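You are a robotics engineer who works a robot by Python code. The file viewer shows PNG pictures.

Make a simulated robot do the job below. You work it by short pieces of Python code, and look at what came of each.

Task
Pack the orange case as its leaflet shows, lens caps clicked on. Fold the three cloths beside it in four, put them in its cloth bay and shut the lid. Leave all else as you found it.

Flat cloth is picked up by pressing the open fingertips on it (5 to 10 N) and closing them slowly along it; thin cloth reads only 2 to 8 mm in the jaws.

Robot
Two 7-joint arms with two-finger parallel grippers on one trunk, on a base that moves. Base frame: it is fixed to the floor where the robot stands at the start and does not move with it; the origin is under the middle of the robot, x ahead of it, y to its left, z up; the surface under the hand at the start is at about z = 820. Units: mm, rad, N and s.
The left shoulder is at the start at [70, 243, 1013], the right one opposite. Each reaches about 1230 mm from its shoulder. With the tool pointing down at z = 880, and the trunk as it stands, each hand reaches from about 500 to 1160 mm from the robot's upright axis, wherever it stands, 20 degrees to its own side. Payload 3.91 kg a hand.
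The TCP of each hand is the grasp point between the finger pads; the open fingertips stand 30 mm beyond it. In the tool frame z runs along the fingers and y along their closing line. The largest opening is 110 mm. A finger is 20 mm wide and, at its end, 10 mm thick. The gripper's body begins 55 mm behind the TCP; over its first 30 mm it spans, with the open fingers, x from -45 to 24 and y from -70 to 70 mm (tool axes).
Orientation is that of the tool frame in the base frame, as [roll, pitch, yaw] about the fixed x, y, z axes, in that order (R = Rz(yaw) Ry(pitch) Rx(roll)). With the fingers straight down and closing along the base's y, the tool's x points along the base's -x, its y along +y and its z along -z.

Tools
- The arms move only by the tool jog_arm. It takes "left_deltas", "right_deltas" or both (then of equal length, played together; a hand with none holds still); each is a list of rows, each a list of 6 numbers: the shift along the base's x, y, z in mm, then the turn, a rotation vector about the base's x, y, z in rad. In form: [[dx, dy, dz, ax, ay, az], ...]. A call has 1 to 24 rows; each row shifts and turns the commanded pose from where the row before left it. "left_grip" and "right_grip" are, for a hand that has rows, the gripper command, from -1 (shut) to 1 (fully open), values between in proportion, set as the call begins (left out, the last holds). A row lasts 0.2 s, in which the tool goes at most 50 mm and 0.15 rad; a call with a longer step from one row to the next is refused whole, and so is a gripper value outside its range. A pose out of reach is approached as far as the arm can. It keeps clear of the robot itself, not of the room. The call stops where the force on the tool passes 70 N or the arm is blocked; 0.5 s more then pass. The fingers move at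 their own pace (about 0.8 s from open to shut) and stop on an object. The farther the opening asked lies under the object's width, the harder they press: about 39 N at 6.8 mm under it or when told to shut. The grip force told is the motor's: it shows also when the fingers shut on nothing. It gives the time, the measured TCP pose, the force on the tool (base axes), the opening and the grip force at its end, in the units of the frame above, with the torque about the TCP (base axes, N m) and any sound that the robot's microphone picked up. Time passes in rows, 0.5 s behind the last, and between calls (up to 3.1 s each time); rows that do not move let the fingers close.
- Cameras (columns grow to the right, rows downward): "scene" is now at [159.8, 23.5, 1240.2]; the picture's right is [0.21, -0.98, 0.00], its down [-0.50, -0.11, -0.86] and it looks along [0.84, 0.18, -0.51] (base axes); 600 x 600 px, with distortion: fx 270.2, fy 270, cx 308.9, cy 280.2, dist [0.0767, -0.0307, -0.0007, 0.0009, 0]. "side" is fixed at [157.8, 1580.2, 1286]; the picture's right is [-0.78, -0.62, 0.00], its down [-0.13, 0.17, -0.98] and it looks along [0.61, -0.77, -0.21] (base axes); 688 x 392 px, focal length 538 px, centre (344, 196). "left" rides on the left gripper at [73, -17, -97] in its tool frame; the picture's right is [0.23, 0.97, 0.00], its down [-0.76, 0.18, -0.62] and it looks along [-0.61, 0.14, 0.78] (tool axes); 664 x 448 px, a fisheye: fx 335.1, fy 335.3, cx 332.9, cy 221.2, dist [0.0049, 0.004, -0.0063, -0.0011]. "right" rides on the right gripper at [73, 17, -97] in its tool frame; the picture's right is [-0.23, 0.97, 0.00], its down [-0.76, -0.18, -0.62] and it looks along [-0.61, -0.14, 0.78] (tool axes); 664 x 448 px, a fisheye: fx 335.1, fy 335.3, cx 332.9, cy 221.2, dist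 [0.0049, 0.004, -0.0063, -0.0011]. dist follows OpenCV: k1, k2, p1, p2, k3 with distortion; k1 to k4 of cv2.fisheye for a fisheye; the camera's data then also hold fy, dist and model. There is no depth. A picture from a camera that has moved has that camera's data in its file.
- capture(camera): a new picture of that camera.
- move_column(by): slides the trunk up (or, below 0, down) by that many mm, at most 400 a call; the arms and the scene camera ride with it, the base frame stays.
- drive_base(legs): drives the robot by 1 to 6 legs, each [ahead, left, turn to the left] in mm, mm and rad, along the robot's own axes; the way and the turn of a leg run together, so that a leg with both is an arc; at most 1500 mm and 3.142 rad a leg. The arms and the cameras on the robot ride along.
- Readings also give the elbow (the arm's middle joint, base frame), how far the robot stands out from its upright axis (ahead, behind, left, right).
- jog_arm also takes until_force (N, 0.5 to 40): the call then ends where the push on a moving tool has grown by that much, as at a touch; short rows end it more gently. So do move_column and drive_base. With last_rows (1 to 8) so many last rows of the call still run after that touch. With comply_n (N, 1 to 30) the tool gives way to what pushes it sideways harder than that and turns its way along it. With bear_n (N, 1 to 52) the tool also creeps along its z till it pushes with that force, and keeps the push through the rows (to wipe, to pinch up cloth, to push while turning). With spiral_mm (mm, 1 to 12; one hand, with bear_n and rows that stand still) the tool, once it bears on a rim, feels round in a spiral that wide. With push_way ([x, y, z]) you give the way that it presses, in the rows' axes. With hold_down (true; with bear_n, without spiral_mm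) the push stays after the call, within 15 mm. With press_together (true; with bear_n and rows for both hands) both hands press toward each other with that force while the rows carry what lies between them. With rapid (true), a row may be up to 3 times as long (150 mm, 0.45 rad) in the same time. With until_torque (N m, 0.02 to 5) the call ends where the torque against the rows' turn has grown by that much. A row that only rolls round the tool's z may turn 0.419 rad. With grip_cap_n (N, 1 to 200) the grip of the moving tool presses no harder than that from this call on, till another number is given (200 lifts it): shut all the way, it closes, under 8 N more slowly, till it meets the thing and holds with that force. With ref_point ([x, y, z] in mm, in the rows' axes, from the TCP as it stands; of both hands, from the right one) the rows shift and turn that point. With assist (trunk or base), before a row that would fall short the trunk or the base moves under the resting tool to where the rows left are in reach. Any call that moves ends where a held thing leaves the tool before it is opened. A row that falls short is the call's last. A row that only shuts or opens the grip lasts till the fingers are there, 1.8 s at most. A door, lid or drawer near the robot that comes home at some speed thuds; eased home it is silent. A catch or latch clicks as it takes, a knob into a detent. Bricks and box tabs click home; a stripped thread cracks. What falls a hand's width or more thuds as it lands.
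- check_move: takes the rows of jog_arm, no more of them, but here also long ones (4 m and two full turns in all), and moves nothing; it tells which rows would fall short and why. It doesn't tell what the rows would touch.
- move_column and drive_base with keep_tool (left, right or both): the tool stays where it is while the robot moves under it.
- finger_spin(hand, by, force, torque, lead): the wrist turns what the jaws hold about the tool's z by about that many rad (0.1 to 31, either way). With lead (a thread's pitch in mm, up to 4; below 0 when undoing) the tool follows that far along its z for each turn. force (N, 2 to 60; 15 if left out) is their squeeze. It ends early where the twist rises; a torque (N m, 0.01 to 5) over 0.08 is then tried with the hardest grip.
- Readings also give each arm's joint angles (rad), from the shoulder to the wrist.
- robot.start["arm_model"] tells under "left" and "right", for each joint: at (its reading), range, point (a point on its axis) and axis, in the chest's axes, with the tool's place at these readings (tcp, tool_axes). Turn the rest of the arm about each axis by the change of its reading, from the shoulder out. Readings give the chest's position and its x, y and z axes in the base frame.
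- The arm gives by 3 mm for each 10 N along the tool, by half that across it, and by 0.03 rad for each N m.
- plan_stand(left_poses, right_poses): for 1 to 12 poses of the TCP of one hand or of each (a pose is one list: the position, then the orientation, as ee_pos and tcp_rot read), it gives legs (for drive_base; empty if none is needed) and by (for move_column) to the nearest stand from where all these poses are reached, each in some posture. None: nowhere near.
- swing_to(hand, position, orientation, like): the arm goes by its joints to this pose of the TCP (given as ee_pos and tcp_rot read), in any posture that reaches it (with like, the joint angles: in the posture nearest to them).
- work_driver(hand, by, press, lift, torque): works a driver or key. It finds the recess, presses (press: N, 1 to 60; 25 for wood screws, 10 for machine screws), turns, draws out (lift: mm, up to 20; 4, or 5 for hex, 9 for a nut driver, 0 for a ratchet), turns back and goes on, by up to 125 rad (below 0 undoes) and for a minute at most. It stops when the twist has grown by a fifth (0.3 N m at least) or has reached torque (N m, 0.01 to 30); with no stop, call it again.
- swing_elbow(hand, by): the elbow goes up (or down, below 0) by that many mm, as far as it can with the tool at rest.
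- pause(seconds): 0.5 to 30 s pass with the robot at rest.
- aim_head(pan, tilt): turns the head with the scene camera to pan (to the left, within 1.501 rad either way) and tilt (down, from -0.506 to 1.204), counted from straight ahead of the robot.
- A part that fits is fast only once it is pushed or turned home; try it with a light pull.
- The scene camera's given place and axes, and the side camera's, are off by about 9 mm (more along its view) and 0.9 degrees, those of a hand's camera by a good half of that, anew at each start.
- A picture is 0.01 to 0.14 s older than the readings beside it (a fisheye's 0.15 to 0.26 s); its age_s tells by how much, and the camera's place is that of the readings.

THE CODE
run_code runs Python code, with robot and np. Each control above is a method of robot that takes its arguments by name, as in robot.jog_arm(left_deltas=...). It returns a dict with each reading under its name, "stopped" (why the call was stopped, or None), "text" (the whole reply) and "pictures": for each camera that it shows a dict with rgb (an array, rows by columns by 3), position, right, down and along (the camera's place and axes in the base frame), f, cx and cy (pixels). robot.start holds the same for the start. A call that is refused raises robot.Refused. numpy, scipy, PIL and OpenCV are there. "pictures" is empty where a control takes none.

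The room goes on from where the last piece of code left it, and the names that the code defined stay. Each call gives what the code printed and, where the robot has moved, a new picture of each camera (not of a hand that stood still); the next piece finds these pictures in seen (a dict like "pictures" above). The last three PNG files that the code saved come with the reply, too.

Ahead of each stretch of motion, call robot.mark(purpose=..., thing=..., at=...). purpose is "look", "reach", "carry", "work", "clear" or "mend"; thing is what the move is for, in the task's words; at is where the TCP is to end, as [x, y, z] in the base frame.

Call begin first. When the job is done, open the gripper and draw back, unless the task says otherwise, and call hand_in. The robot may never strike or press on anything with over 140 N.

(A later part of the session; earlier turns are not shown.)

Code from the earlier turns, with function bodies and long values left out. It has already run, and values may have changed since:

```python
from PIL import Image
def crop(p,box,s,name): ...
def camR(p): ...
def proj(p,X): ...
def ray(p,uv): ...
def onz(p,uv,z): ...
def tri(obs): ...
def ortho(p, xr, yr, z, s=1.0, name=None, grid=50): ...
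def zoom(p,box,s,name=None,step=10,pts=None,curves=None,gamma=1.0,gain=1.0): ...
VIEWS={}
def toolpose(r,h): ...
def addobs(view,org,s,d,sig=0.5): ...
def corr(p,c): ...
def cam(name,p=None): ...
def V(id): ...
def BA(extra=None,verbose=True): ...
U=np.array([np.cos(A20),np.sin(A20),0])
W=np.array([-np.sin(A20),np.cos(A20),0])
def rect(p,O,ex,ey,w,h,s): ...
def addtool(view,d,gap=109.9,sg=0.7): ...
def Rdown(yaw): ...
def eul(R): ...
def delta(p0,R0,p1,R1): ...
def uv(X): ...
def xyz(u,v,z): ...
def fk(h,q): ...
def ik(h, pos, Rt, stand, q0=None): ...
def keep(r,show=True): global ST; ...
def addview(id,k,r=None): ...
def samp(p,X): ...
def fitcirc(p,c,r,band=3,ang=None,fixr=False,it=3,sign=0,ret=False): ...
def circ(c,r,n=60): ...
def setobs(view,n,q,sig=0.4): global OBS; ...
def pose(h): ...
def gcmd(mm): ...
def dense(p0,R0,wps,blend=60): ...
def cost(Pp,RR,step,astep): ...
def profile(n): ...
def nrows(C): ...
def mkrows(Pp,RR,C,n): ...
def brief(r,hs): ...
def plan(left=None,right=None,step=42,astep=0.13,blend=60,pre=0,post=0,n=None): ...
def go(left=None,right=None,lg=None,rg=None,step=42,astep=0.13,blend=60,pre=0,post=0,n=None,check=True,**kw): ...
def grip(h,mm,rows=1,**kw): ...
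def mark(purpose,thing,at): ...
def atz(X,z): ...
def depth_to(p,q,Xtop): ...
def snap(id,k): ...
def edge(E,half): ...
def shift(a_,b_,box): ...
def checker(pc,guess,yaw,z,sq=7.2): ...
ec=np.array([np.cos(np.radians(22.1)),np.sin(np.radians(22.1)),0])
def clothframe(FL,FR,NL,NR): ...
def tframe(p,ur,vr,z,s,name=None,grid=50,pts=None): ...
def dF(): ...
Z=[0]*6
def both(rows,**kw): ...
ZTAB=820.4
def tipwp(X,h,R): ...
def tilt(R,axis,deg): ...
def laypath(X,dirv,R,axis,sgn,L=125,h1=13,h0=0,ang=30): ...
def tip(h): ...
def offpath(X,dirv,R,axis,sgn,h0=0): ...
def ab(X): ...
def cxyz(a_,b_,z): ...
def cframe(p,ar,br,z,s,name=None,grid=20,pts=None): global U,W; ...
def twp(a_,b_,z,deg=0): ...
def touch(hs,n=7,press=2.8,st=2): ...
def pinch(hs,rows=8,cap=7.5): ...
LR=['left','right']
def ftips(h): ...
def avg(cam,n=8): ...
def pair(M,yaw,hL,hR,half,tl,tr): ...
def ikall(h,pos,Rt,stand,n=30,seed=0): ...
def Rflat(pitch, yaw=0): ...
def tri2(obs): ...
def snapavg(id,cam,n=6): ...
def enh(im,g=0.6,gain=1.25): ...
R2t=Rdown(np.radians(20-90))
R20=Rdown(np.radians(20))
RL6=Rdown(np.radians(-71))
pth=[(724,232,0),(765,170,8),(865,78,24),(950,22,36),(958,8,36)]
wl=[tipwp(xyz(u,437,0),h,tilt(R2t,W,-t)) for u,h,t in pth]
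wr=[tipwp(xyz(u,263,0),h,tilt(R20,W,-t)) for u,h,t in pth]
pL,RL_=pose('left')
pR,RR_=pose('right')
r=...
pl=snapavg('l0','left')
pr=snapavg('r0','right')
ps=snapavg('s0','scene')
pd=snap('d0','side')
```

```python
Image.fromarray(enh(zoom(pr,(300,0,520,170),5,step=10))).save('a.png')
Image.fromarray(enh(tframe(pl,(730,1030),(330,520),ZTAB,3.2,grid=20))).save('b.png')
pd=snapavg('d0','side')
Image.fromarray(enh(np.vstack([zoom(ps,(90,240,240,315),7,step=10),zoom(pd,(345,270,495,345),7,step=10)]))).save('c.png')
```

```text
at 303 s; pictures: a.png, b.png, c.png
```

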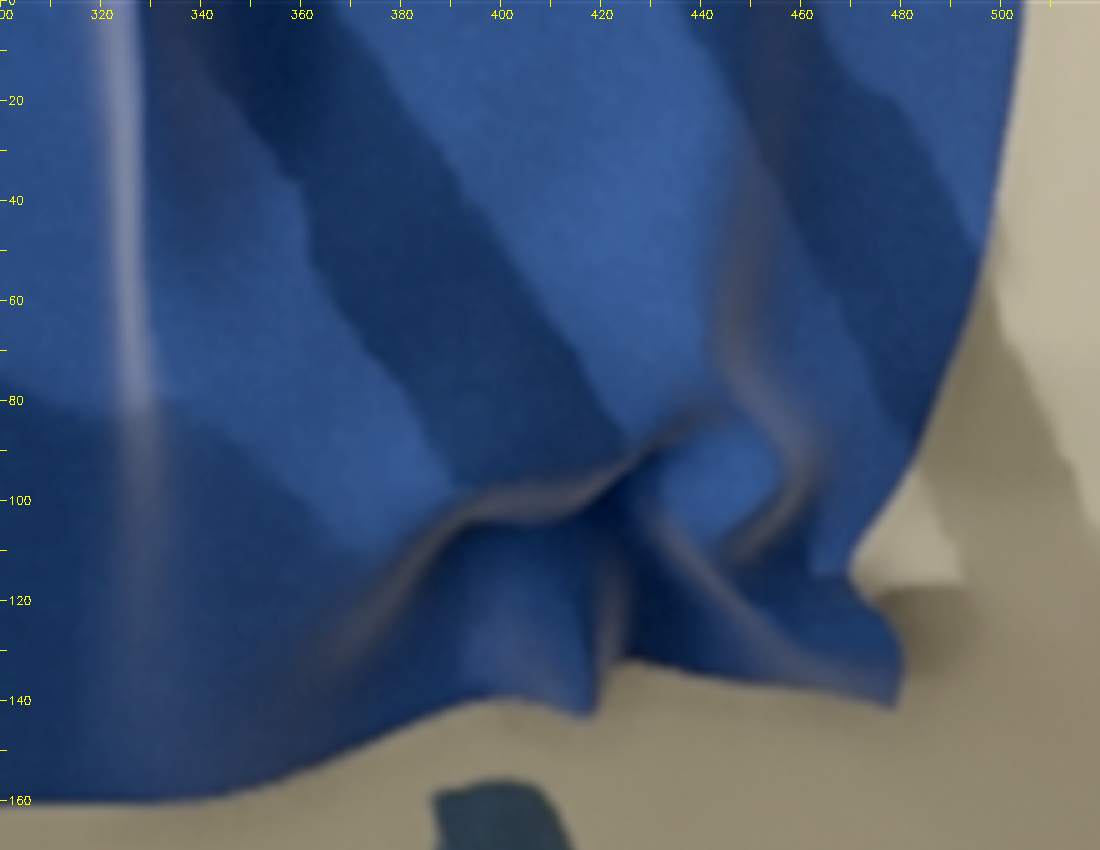

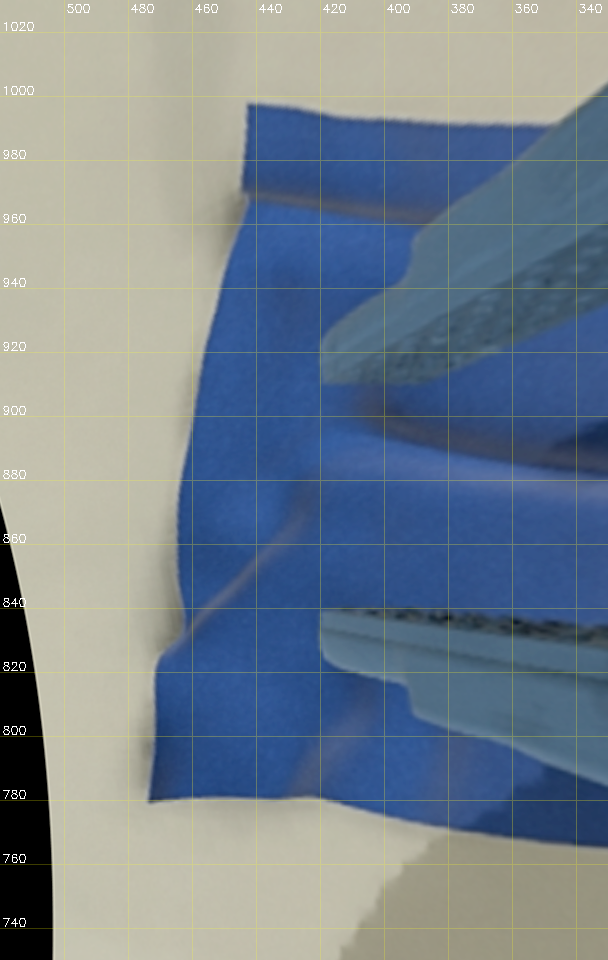

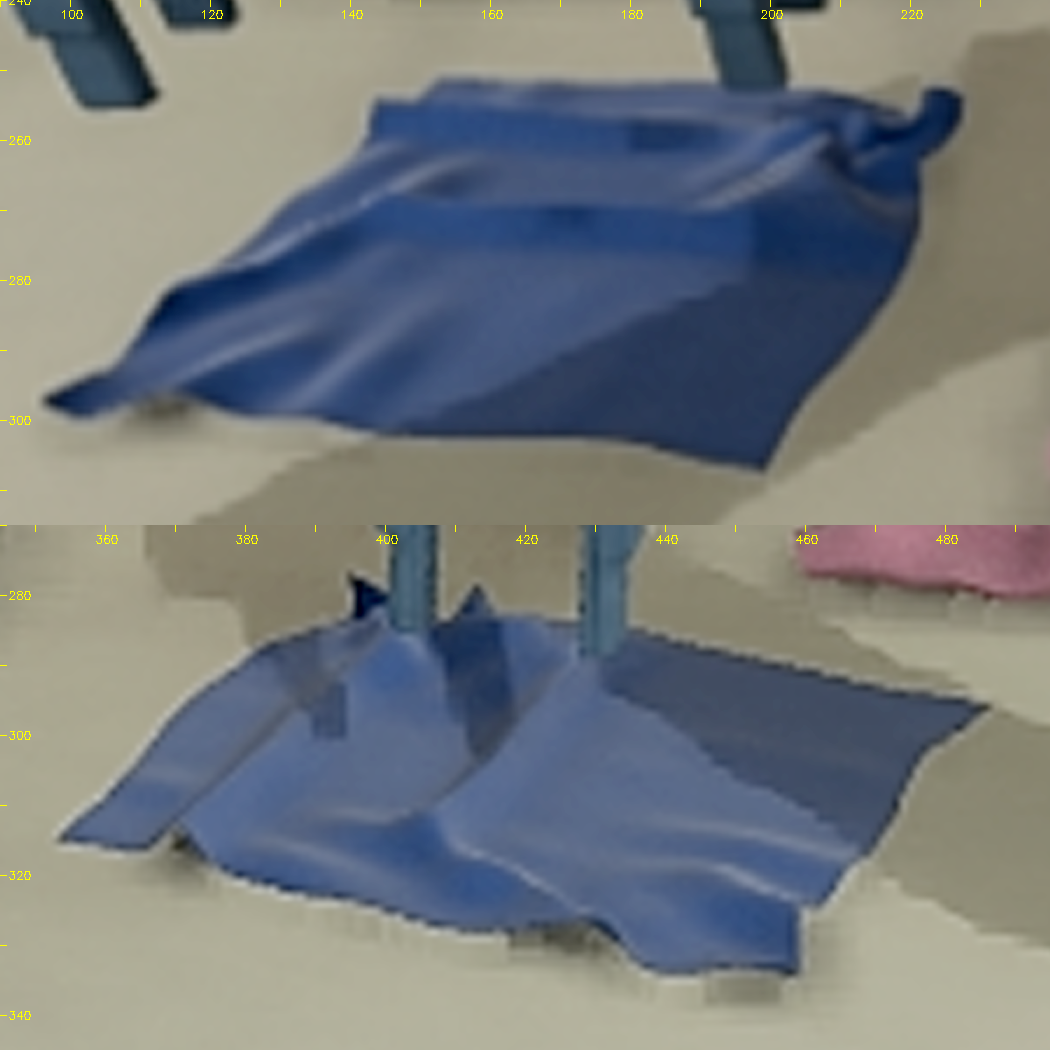

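```python
def stretch(PL,PR,dL,dR,pressL=2.6,pressR=1.5,RL_=None,RR_=None,hover=880,step=34):
    RL_=pose('left')[1] if RL_ is None else RL_; RR_=pose('right')[1] if RR_ is None else RR_
    r=go(left=[(atz(PL,hover),RL_),(atz(PL,857),RL_)],right=[(atz(PR,hover),RR_),(atz(PR,857),RR_)],lg=2,rg=2,step=step,blend=20,grip_cap_n=200)
    rows=[[0,0,-1.6,0,0,0]]*7
    r=keep(robot.jog_arm(left_deltas=rows+[[0,0,-pressL,0,0,0],Z],right_deltas=rows+[[0,0,-pressR,0,0,0],Z],until_force=3,last_rows=2),False); brief(r,LR)
    n=4
    r=keep(robot.jog_arm(left_deltas=[[*(dL/n),0,0,0]]*n,right_deltas=[[*(dR/n),0,0,0]]*n),False); brief(r,LR)
    return r
mark('mend','blue cloth',xyz(985,203,852))
r=stretch(xyz(793,460,0),xyz(948,238,0),xyz(-18,14,0),xyz(36,-34,0),RL_=R2t,RR_=R2t)
pl=snap('l0','left'); pr=snap('r0','right'); ps=snapavg('s0','scene'); pd=snap('d0','side')
Image.fromarray(enh(np.vstack([zoom(ps,(80,235,250,320),6,step=10),zoom(pd,(335,270,505,355),6,step=10)]))).save('c.png')
```

```text
left uv [793.  459.6 856.6] xyz [588.  703.1 856.6] rot [ -0.09   0.23 -69.82] gap 0.0 gF 30.0 F [0.3, 0.2, -0.1] T [-0.02, 0.05, 0.0] elbow [ 394.  768. 1026.] q [1.641, 1.267, -1.566, 2.014, 1.609, -1.627, -0.817]
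right uv [947.6 237.8 857. ] xyz [809.1 547.5 857. ] rot [ -0.09  -0.17 -70.11] gap 0.0 gF 25.5 F [0.2, 0.2, 0.5] T [-0.06, 0.02, 0.06] elbow [ 734. -223. 1055.] q [1.653, 0.066, -1.602, 1.297, -1.491, 1.564, -0.344]
t 304.4 stopped: None | ["left joints allow a turn about the tool's z of: [2.094, -3.84]", "right joints allow a turn about the tool's z of: [3.316, -2.618]"]
left uv [792.9 459.2 851.4] xyz [588.  702.7 851.4] rot [ -0.02   0.23 -69.82] gap 0.0 gF 30.9 F [0.5, 0.9, 6.0] T [0.0, -0.02, 0.0] elbow [ 394.  767. 1024.] q [1.63, 1.269, -1.566, 2.014, 1.602, -1.618, -0.817]
right uv [947.6 237.4 851.5] xyz [809.3 547.2 851.5] rot [ -0.09  -0.17 -70.11] gap 0.0 gF 24.9 F [0.3, 0.6, 4.3] T [0.03, 0.01, -0.02] elbow [ 734. -224. 1052.] q [1.648, 0.066, -1.606, 1.297, -1.496, 1.559, -0.344]
t 306.5 stopped: None | ["left joints allow a turn about the tool's z of: [2.094, -3.84]", "right joints allow a turn about the tool's z of: [3.316, -2.618]", 'a touch in row 6; it went on from row 8']
left uv [775.9 472.2 851.3] xyz [567.6 709.1 851.3] rot [  0.09   0.   -69.88] gap 0.0 gF 30.2 F [3.4, -1.3, 8.0] T [-0.01, -0.1, -0.01] elbow [ 373.  775. 1022.] q [1.625, 1.311, -1.557, 2.042, 1.602, -1.618, -0.833]
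right uv [983.5 204.1 851.5] xyz [854.4 528.2 851.5] rot [ -0.32   0.   -69.88] gap 0.0 gF 25.5 F [-2.7, 1.7, 4.1] T [0.03, 0.04, -0.01] elbow [ 734. -238. 1049.] q [1.642, 0.094, -1.606, 1.243, -1.496, 1.562, -0.429]
t 307.8 stopped: None | ["left joints allow a turn about the tool's z of: [2.094, -3.84]", "right joints allow a turn about the tool's z of: [3.491, -2.443]"]
at 308 s; pictures: scene, right, left, side, c.png
```

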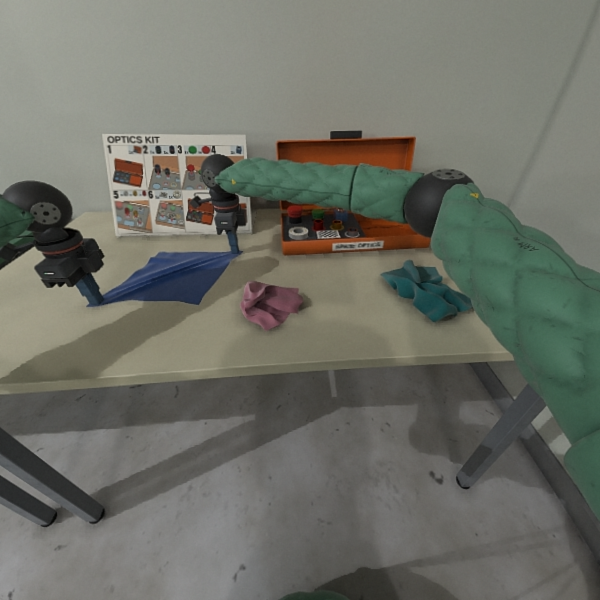

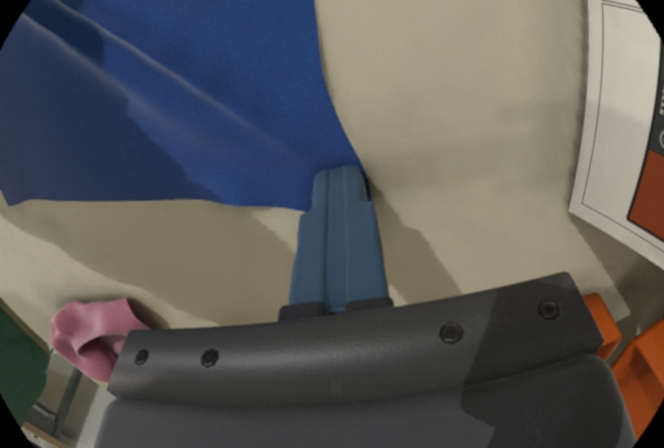

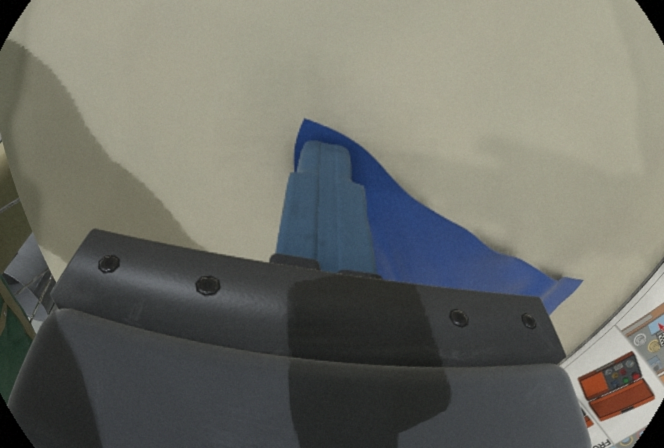

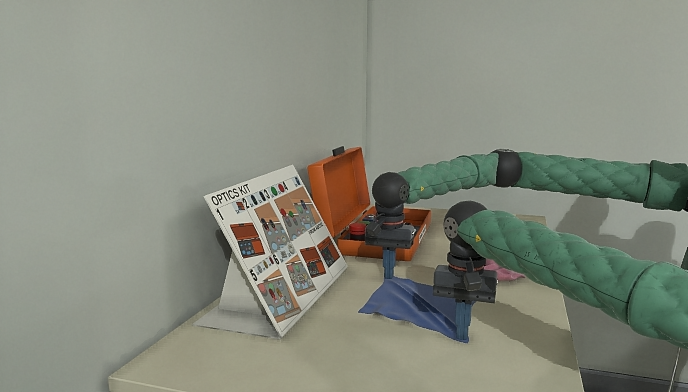

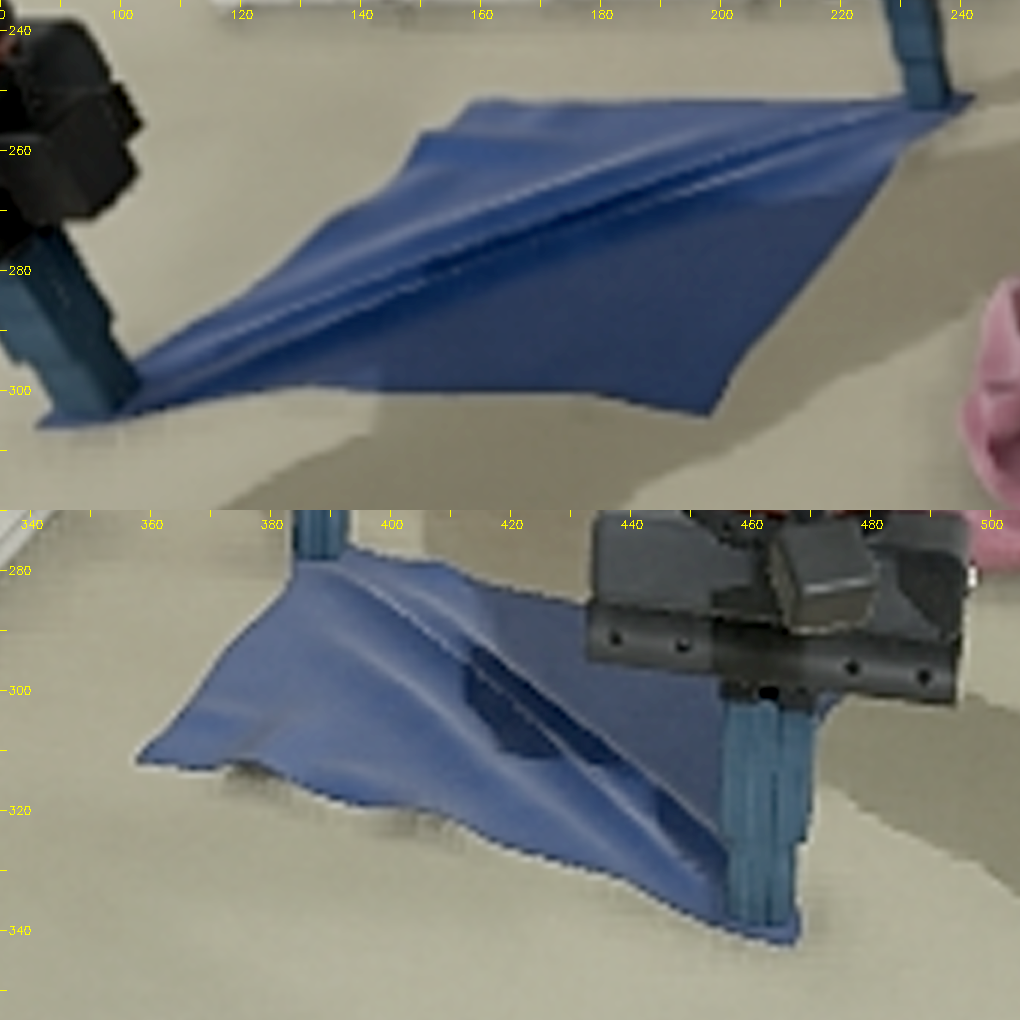

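```python
mark('mend','blue cloth',xyz(770,256,890))
pL=pose('left')[0]; pR=pose('right')[0]
r=go(left=[(pL+xyz(6,-6,22),R2t),(xyz(880,445,905),R2t),(xyz(980,418,892),R2t)],right=[(pR+xyz(-6,6,22),R2t),(xyz(880,228,905),R2t),(xyz(770,256,892),R2t)],step=40,blend=25,post=2)
pl=snap('l0','left'); pr=snap('r0','right'); ps=snapavg('s0','scene'); pd=snap('d0','side')
Image.fromarray(enh(np.hstack([tframe(ps,(700,1040),(170,520),ZTAB,2,grid=20),tframe(pl,(900,1040),(350,490),ZTAB,2*340/140,grid=20)[:680]]))).save('c.png')
Image.fromarray(enh(tframe(pr,(720,860),(200,340),ZTAB,4,grid=20))).save('a.png')
```

```text
left uv [979.4 418.5 889.4] xyz [777.2 728.2 889.4] rot [ -0.21   0.23 -69.82] gap 0.0 gF 29.9 F [0.0, -0.4, -0.2] T [0.05, 0.0, 0.0] elbow [ 545.  676. 1041.] q [1.655, 0.939, -1.543, 1.562, 1.609, -1.663, -0.939]
right uv [770.1 255.4 891. ] xyz [636.3 503.4 891. ] rot [  0.09  -0.11 -69.99] gap 0.0 gF 25.3 F [0.0, 0.0, 0.1] T [0.0, 0.0, -0.01] elbow [ 730. -248. 1081.] q [1.698, 0.112, -1.56, 1.703, -1.452, 1.576, 0.017]
t 309.9 stopped: None | ["left joints allow a turn about the tool's z of: [1.92, -3.84]", "right joints allow a turn about the tool's z of: [3.491, -2.967]"]
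at 310 s; pictures: scene, right, left, side, c.png, a.png
```

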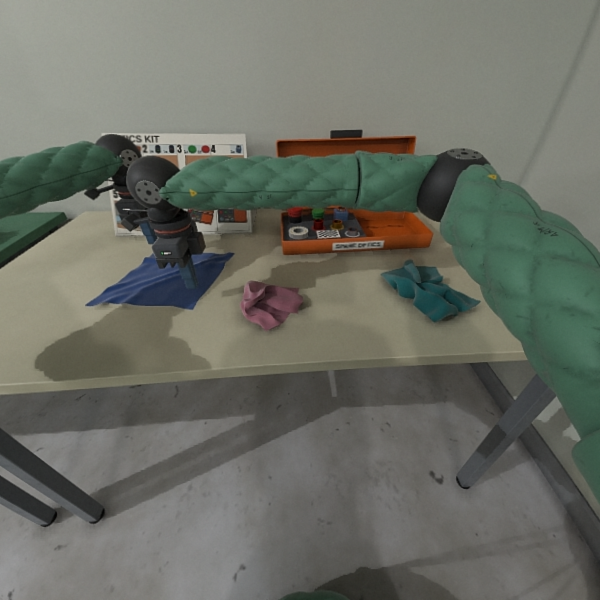

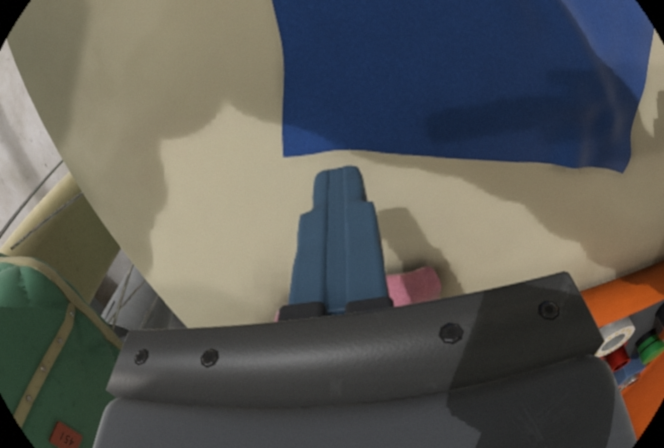

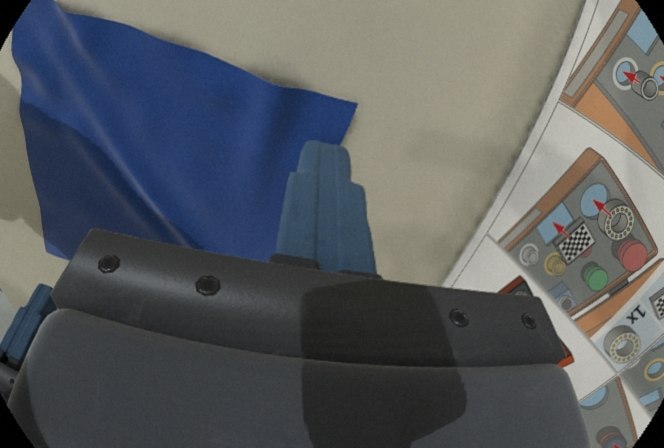

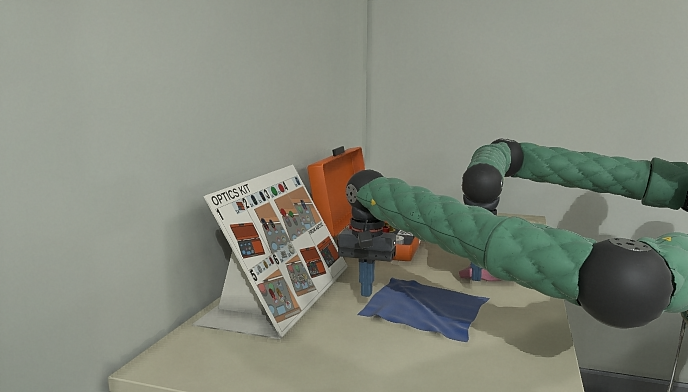

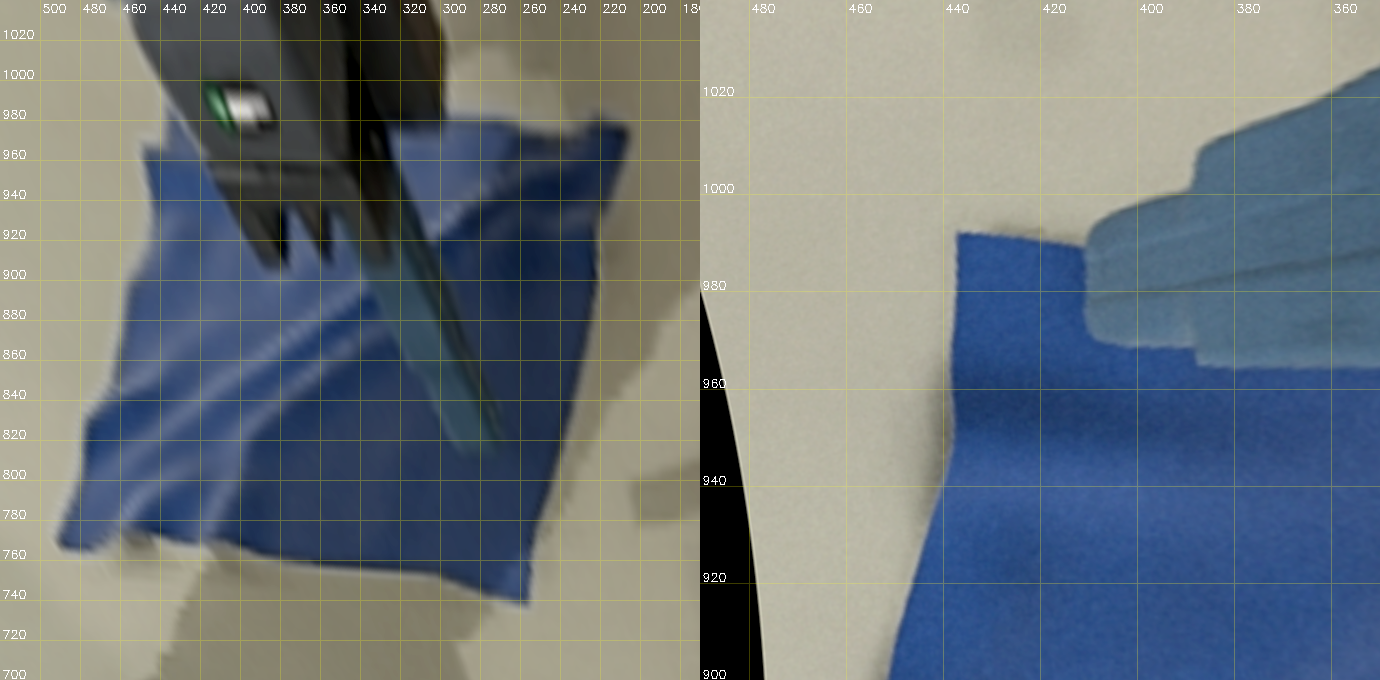

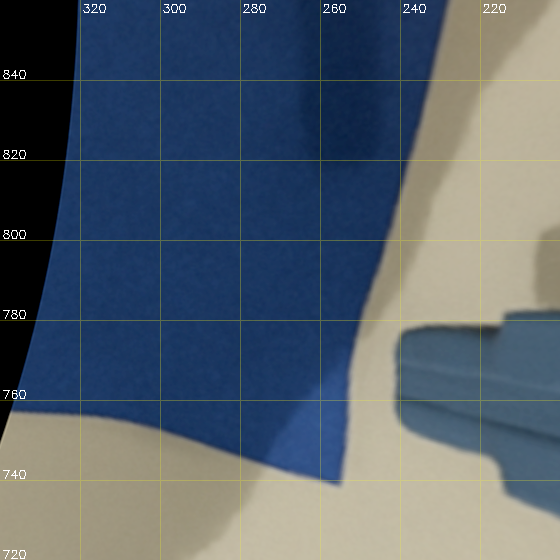

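```python
mark('mend','blue cloth',xyz(735,250,852))
r=stretch(xyz(978,423,0),xyz(754,267,0),xyz(23,20,0),xyz(-17,-17,0),pressL=1.8,pressR=1.8,RL_=R2t,RR_=R2t,hover=874,step=20)
pL=pose('left')[0]; pR=pose('right')[0]
mark('reach','blue cloth',xyz(858,256,925))
r=go(left=[(pL+xyz(-3,-3,24),R2t),(xyz(880,442,925),R2t)],right=[(pR+xyz(3,3,24),R2t),(xyz(858,256,925),R2t)],lg=42,rg=42,step=36,blend=25,post=2)
pl=snap('l0','left'); pr=snap('r0','right'); ps=snapavg('s0','scene'); pd=snap('d0','side')
Image.fromarray(enh(np.hstack([tframe(pl,(700,1040),(350,520),ZTAB,2.5,grid=20),tframe(pr,(700,1040),(180,350),ZTAB,2.5,grid=20)]))).save('c.png')
Image.fromarray(enh(np.vstack([zoom(ps,(80,235,250,320),6,step=10),zoom(pd,(335,270,505,355),6,step=10)]))).save('a.png')
```

```text
left uv [977.9 423.4 856.8] xyz [774.1 732.3 856.8] rot [ -0.09   0.23 -69.82] gap 0.0 gF 30.7 F [-0.4, -0.2, 0.2] T [0.01, -0.05, 0.0] elbow [ 541.  680. 1031.] q [1.625, 0.951, -1.564, 1.571, 1.592, -1.62, -0.944]
right uv [754.1 266.9 857. ] xyz [617.3 508.7 857. ] rot [  0.02  -0.17 -69.99] gap 0.0 gF 24.9 F [0.0, 0.0, 0.2] T [-0.01, 0.0, -0.01] elbow [ 733. -237. 1064.] q [1.667, 0.093, -1.59, 1.723, -1.489, 1.546, 0.054]
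t 311.1 stopped: None | ["left joints allow a turn about the tool's z of: [1.92, -3.84]", "right joints allow a turn about the tool's z of: [2.967, -2.967]"]
left uv [977.9 423.4 851.4] xyz [774.1 732.3 851.4] rot [ -0.09   0.23 -69.82] gap 0.0 gF 29.7 F [0.7, 0.7, 3.9] T [-0.05, -0.03, 0.01] elbow [ 541.  680. 1028.] q [1.616, 0.949, -1.562, 1.569, 1.587, -1.613, -0.944]
right uv [754.4 266.6 851.5] xyz [617.7 508.5 851.5] rot [  0.09  -0.11 -69.99] gap 0.0 gF 24.9 F [0.2, 0.5, 4.2] T [0.01, 0.0, 0.0] elbow [ 733. -237. 1060.] q [1.662, 0.093, -1.595, 1.723, -1.496, 1.539, 0.052]
t 313.3 stopped: None | ["left joints allow a turn about the tool's z of: [1.92, -3.84]", "right joints allow a turn about the tool's z of: [2.967, -2.967]", 'a touch in row 6; it went on from row 8']
left uv [1000.5  443.4  851.4] xyz [788.5 758.8 851.4] rot [  0.09  -0.23 -70.28] gap 0.0 gF 30.2 F [-0.1, -1.2, 3.6] T [-0.04, 0.01, 0.01] elbow [ 549.  674. 1027.] q [1.609, 0.934, -1.553, 1.491, 1.583, -1.613, -1.014]
right uv [738.3 250.3 851.4] xyz [608.2 487.7 851.4] rot [  0.09   0.   -69.99] gap 0.0 gF 25.1 F [0.9, 1.2, 4.3] T [0.03, -0.02, -0.01] elbow [ 732. -254. 1061.] q [1.662, 0.124, -1.593, 1.784, -1.497, 1.538, 0.084]
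t 314.4 stopped: None | ["left joints allow a turn about the tool's z of: [1.92, -4.014]", "right joints allow a turn about the tool's z of: [2.967, -2.967]"]
left uv [880.1 442.7 923.2] xyz [675.6 717.  923.2] rot [ -0.09   0.17 -69.88] gap 42.3 gF 0.1 F [0.0, 0.3, -0.4] T [-0.03, 0.01, 0.0] elbow [ 470.  729. 1047.] q [1.688, 1.108, -1.513, 1.803, 1.648, -1.716, -0.864]
right uv [857.3 255.9 923.2] xyz [718.1 533.7 923.2] rot [ -0.09  -0.17 -69.99] gap 42.3 gF 0.0 F [-0.2, -0.2, -0.5] T [0.03, -0.03, 0.01] elbow [ 730. -235. 1092.] q [1.716, 0.087, -1.543, 1.494, -1.438, 1.618, -0.162]
t 316.1 stopped: None | ["left joints allow a turn about the tool's z of: [2.094, -3.84]", "right joints allow a turn about the tool's z of: [3.665, -2.793]"]
at 316 s; pictures: scene, right, left, side, c.png, a.png
```

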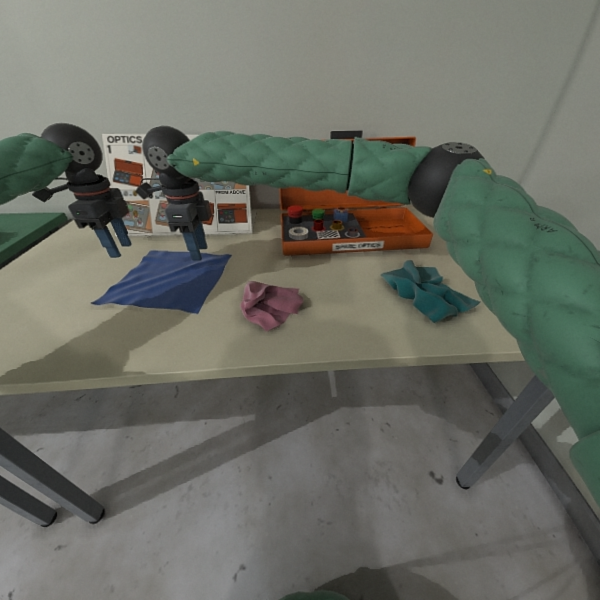

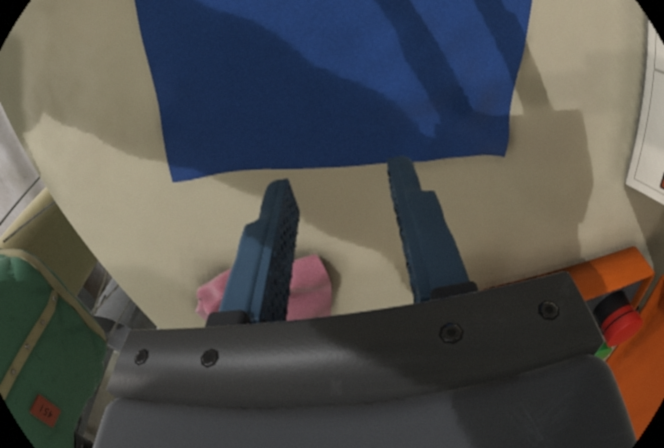

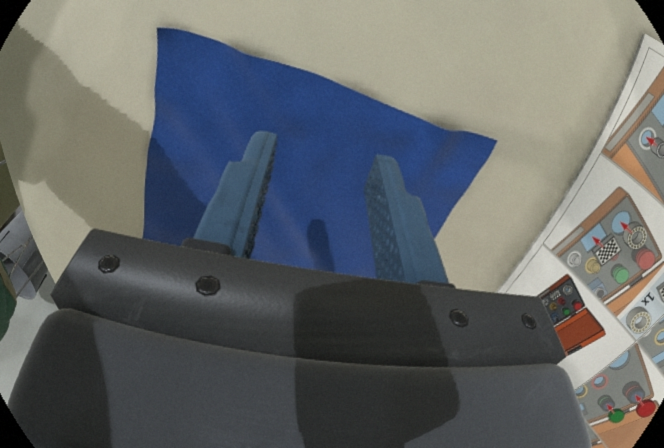

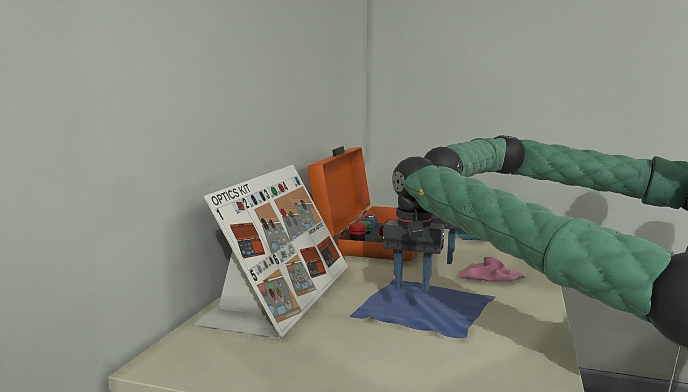

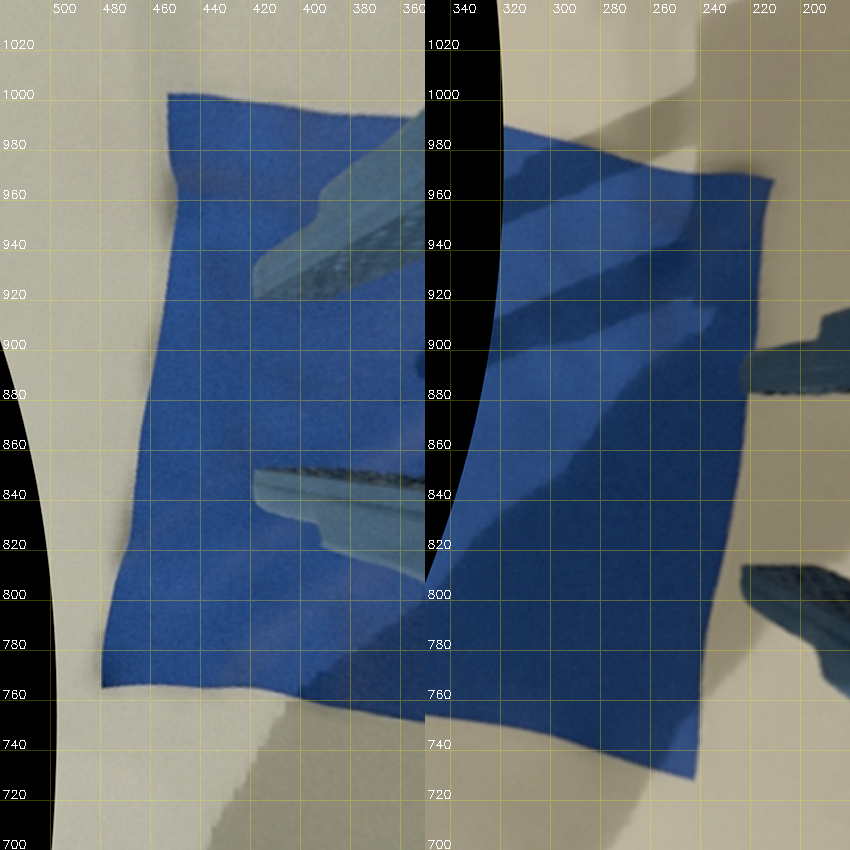

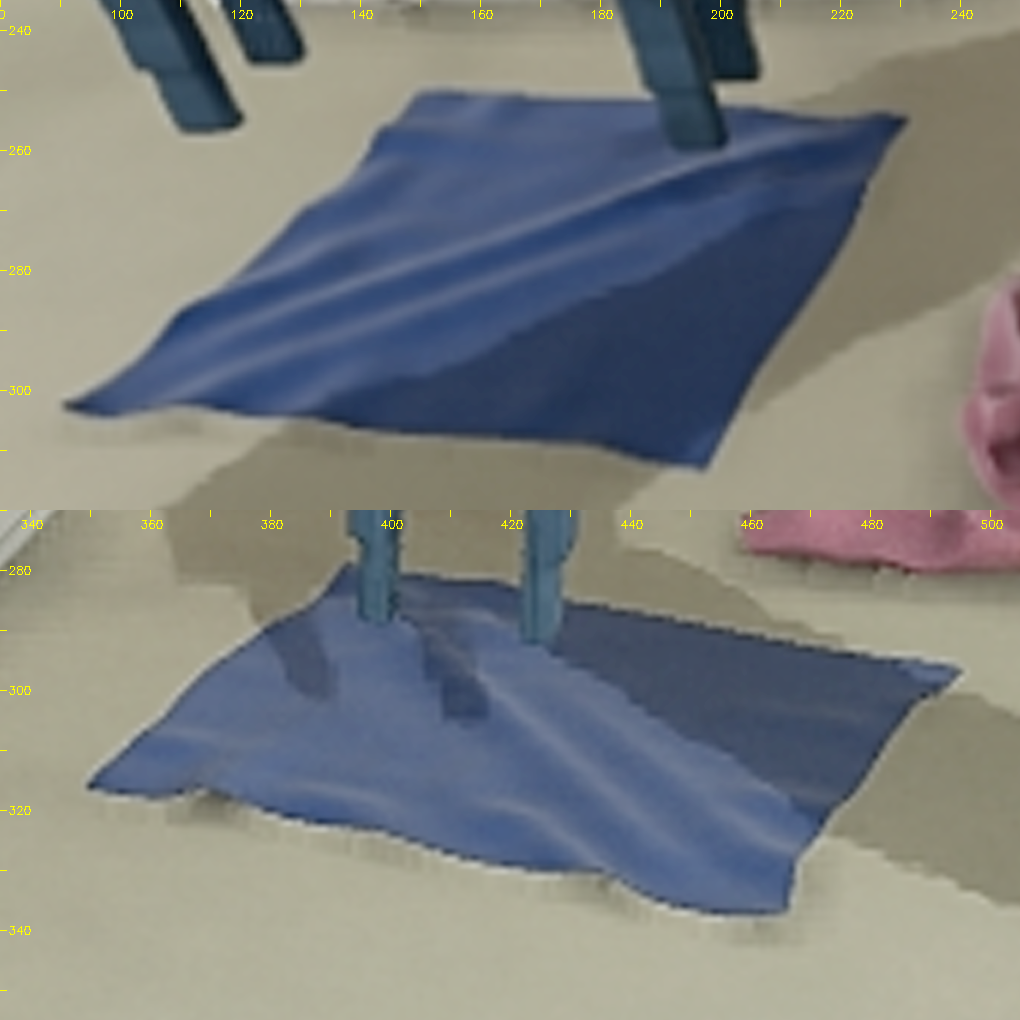

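```python
for k in VIEWS:
    if VIEWS[k][2] is not None and VIEWS[k][0] in LR:
        P=ab(VIEWS[k][2][0])
        if P[0]>930 and P[1]<-100: print(k,P.round())
p=V('right38')
i1=cframe(p,(940,1180),(-430,-130),853,2.6,grid=20)
Image.fromarray(enh(i1)).save('a.png')
i2=cframe(ps,(940,1200),(-430,-130),863,2.6,grid=20)
Image.fromarray(enh(i2)).save('b.png')
```

```text
left4 [1120. -168.  937.]
left5 [1121. -169.  895.]
right23 [1008. -182.  924.]
right24 [1006. -183.  892.]
right26 [1059. -144.  926.]
right27 [1057. -146.  906.]
right28 [1056. -145.  892.]
right29 [ 934. -480.  896.]
right30 [ 934. -480.  896.]
right31 [ 933. -480.  858.]
right32 [ 992. -106.  912.]
right33 [ 995. -108.  896.]
s1 [1057. -460.  976.]
right38 [1057. -257.  871.]
at 316 s; pictures: a.png, b.png
```

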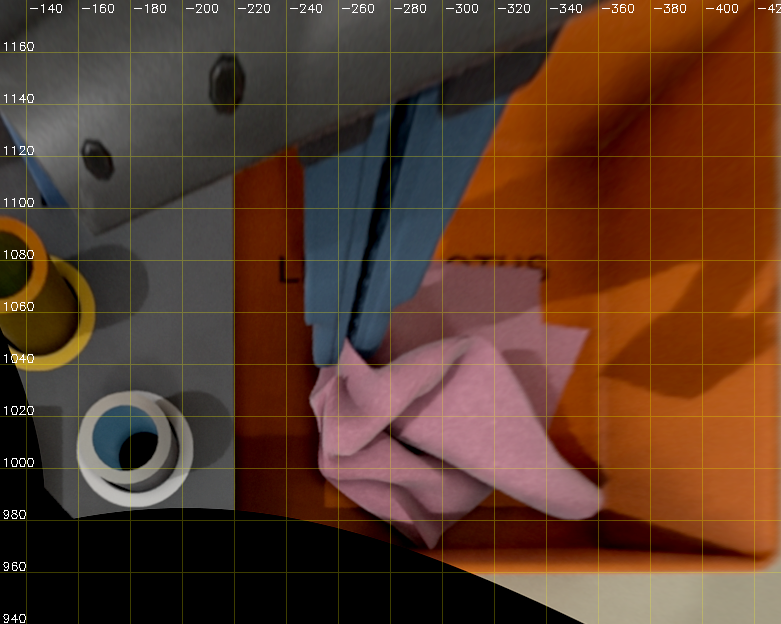

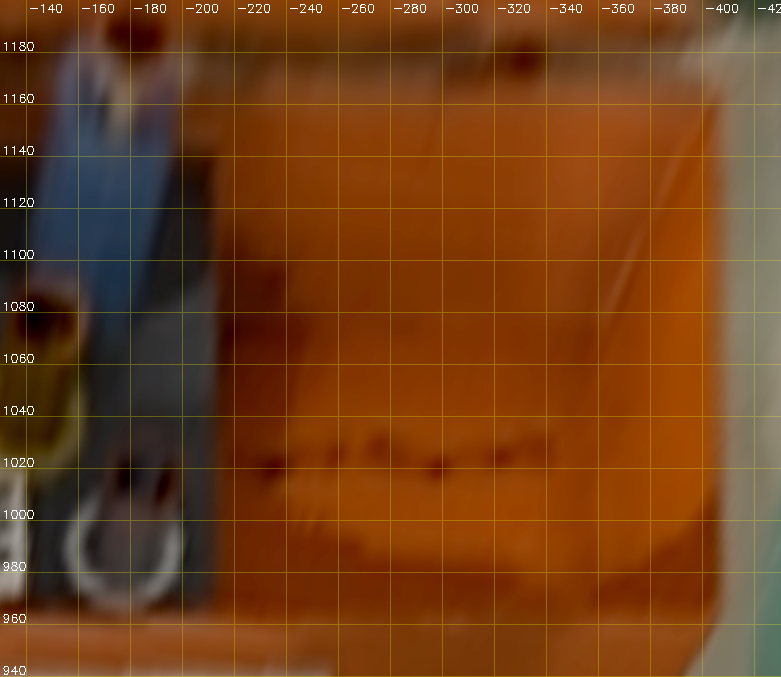

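```python
C,E5,D5,w5,y5=clothframe(xyz(1003,453,0),xyz(968,210,0),xyz(765,479,0),xyz(728,242,0))
print(uv(C),w5,np.degrees(y5))
R5=Rdown(y5-np.pi/2)
PL=atz(C+87.5*D5,858); PR=atz(C-91.5*D5,858)
mark('reach','blue cloth',atz(PR,852))
r=go(left=[(atz(PL,880),R5),(PL,R5)],right=[(atz(PR,880),R5),(PR,R5)],step=25,blend=12)
r=touch(LR,n=7,press=2.8,st=1.7)
if min(r['left_ft_force'][2],r['right_ft_force'][2])>4.3:
    mark('work','blue cloth',atz(PR,852))
    r=pinch(LR,rows=6)
```

```text
[866. 346.   0.] 242.68498099388032 11.469234390051868
left uv [879.3 432.4 858. ] xyz [678.4 707.1 858. ] rot [  0.21   0.11 -78.41] gap 42.3 gF 0.1 F [-0.1, 0.3, 0.3] T [-0.05, 0.0, -0.01] elbow [ 470.  730. 1028.] q [1.628, 1.112, -1.557, 1.829, 1.599, -1.621, -0.993]
right uv [852.1 255.6 857.5] xyz [713.3 531.6 857.5] rot [ -0.21   0.   -78.59] gap 42.3 gF 0.1 F [-0.1, 0.0, -0.3] T [0.0, -0.02, 0.01] elbow [ 733. -238. 1058.] q [1.658, 0.094, -1.593, 1.525, -1.491, 1.555, 0.005]
t 317.5 stopped: None | ["left joints allow a turn about the tool's z of: [1.92, -4.014]", "right joints allow a turn about the tool's z of: [2.967, -2.967]"]
left uv [878.9 432.2 851.3] xyz [678.1 706.7 851.3] rot [  0.21   0.11 -78.41] gap 42.3 gF 0.0 F [0.7, 0.7, 4.4] T [0.04, 0.08, -0.01] elbow [ 470.  730. 1025.] q [1.618, 1.112, -1.557, 1.829, 1.592, -1.613, -0.993]
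right uv [852.  255.2 851.4] xyz [713.3 531.2 851.4] rot [  0.03   0.11 -78.59] gap 42.3 gF 0.0 F [0.4, 0.9, 5.6] T [0.02, -0.06, 0.0] elbow [ 734. -238. 1055.] q [1.651, 0.094, -1.599, 1.525, -1.497, 1.548, 0.005]
t 319.6 stopped: None | ["left joints allow a turn about the tool's z of: [1.92, -4.014]", "right joints allow a turn about the tool's z of: [2.967, -2.967]", 'a touch in row 6; it went on from row 8']
left uv [879.3 431.8 851.3] xyz [678.6 706.5 851.3] rot [  0.21   0.11 -78.3 ] gap 2.1 gF 8.7 F [-0.2, 0.0, 5.7] T [0.05, -0.03, 0.02] elbow [ 471.  730. 1025.] q [1.616, 1.11, -1.555, 1.827, 1.592, -1.613, -0.991]
right uv [851.9 255.6 851.3] xyz [713.1 531.6 851.3] rot [  0.03   0.   -78.59] gap 2.1 gF 5.4 F [-0.7, 0.0, 6.3] T [-0.03, -0.02, 0.0] elbow [ 734. -237. 1054.] q [1.651, 0.093, -1.599, 1.524, -1.497, 1.548, 0.005]
t 323.8 stopped: None | ["left joints allow a turn about the tool's z of: [1.92, -4.014]", "right joints allow a turn about the tool's z of: [2.967, -2.967]"]
at 324 s; pictures: scene, right, left, side
```

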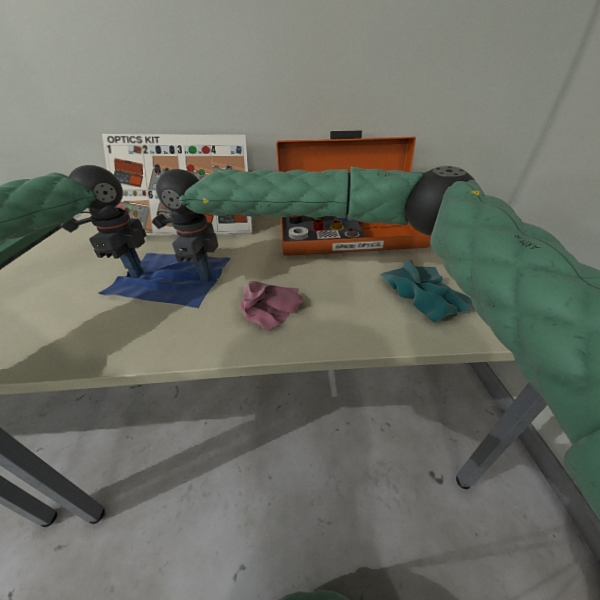

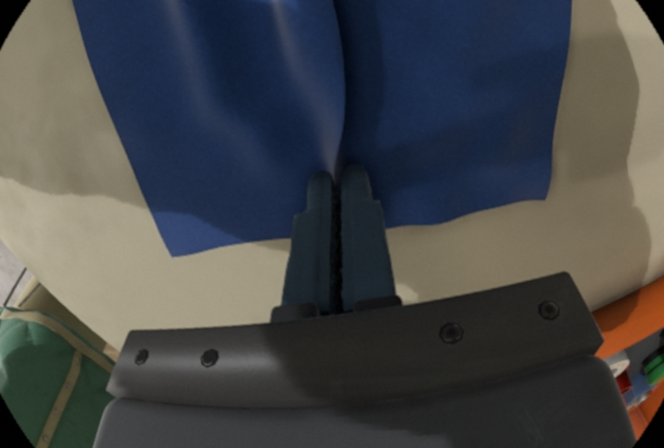

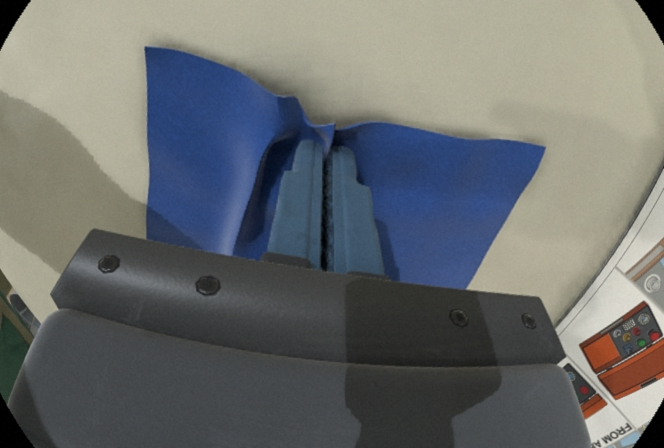

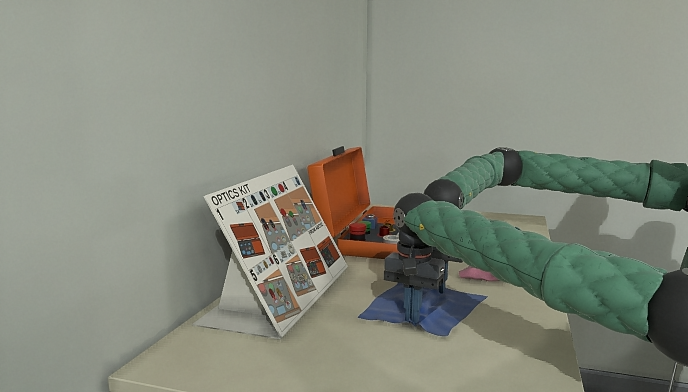

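```python
YC=np.degrees(np.arctan2(ec[1],ec[0]))
def cur(M,yaw,zl,half,t=0,zr=None):
    e=np.array([np.cos(np.radians(yaw)),np.sin(np.radians(yaw)),0]); d=np.array([-e[1],e[0],0]); R=tilt(Rdown(np.radians(yaw-90)),d,-t)
    zr=zl if zr is None else zr
    return (atz(M+half*d,zl)-30*R[:,2],R),(atz(M-half*d,zr)-30*R[:,2],R)
def gocur(ws,**kw): return go(left=[w[0] for w in ws],right=[w[1] for w in ws],**kw)
M0=(tip('left')+tip('right'))/2; print(np.linalg.norm(tip('left')-tip('right')),YC)
y0=np.degrees(y5)
ws=[cur(M0,y0,945,90),cur(xyz(880,280,0),15,1010,90.5,3),cur(xyz(930,20,0),YC,1032,90.5,12),cur(cxyz(1050,-270,0),YC,1028,90.5,22),cur(cxyz(1130,-324,0),YC,1005,90.5,25)]
print(ab(ws[-1][0][0]),ab(ws[-1][1][0]),uv(ws[-1][0][1][:,2]))
a=plan([w[0] for w in ws],[w[1] for w in ws],step=44,blend=80); print(len(a['left_deltas']))
b_={k:np.add.reduceat(np.array(v),np.arange(0,len(v),2)).tolist() for k,v in a.items()}
t=robot.check_move(**b_)['text']; print(t)
if 'every row is in reach' in t:
    mark('carry','blue cloth',ws[-1][1][0])
    r=gocur(ws,step=44,blend=80,lg=0,rg=0,grip_cap_n=20,post=2)
    ps=snapavg('s0','scene'); pd=snap('d0','side')
    zoom(ps,(280,100,480,270),5,'a.png',step=0,gamma=0.7)
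    zoom(pd,(300,130,450,270),6,'b.png',step=0,gamma=0.7)
```

```text
178.33114674972236 22.1
[1117.32 -233.5  1032.19] [1117.32 -414.5  1032.19] [ 0.42  0.02 -0.91]
22
every row is in reach
left uv [1125.4 -191.9 1030.1] xyz [1123.2  204.6 1030.1] rot [ 24.79   0.   -68.1 ] gap 2.1 gF 18.9 F [-0.8, 0.4, -1.1] T [-0.04, -0.14, -0.02] elbow [ 719.  193. 1133.] q [1.796, -0.058, -1.545, 0.883, 1.37, -1.471, -0.586]
right uv [1132.3 -373.2 1029.6] xyz [1191.7   36.6 1029.6] rot [ 24.79   0.   -67.99] gap 2.1 gF 20.1 F [-0.2, -0.2, 0.0] T [0.04, 0.0, -0.01] elbow [ 599. -574. 1089.] q [1.751, 0.771, -1.473, 1.271, -1.716, 1.424, -1.108]
t 329.5 stopped: None | ["left joints allow a turn about the tool's z of: [2.269, -3.665]", "right joints allow a turn about the tool's z of: [4.189, -1.745]"]
at 330 s; pictures: scene, right, left, side, a.png, b.png
```

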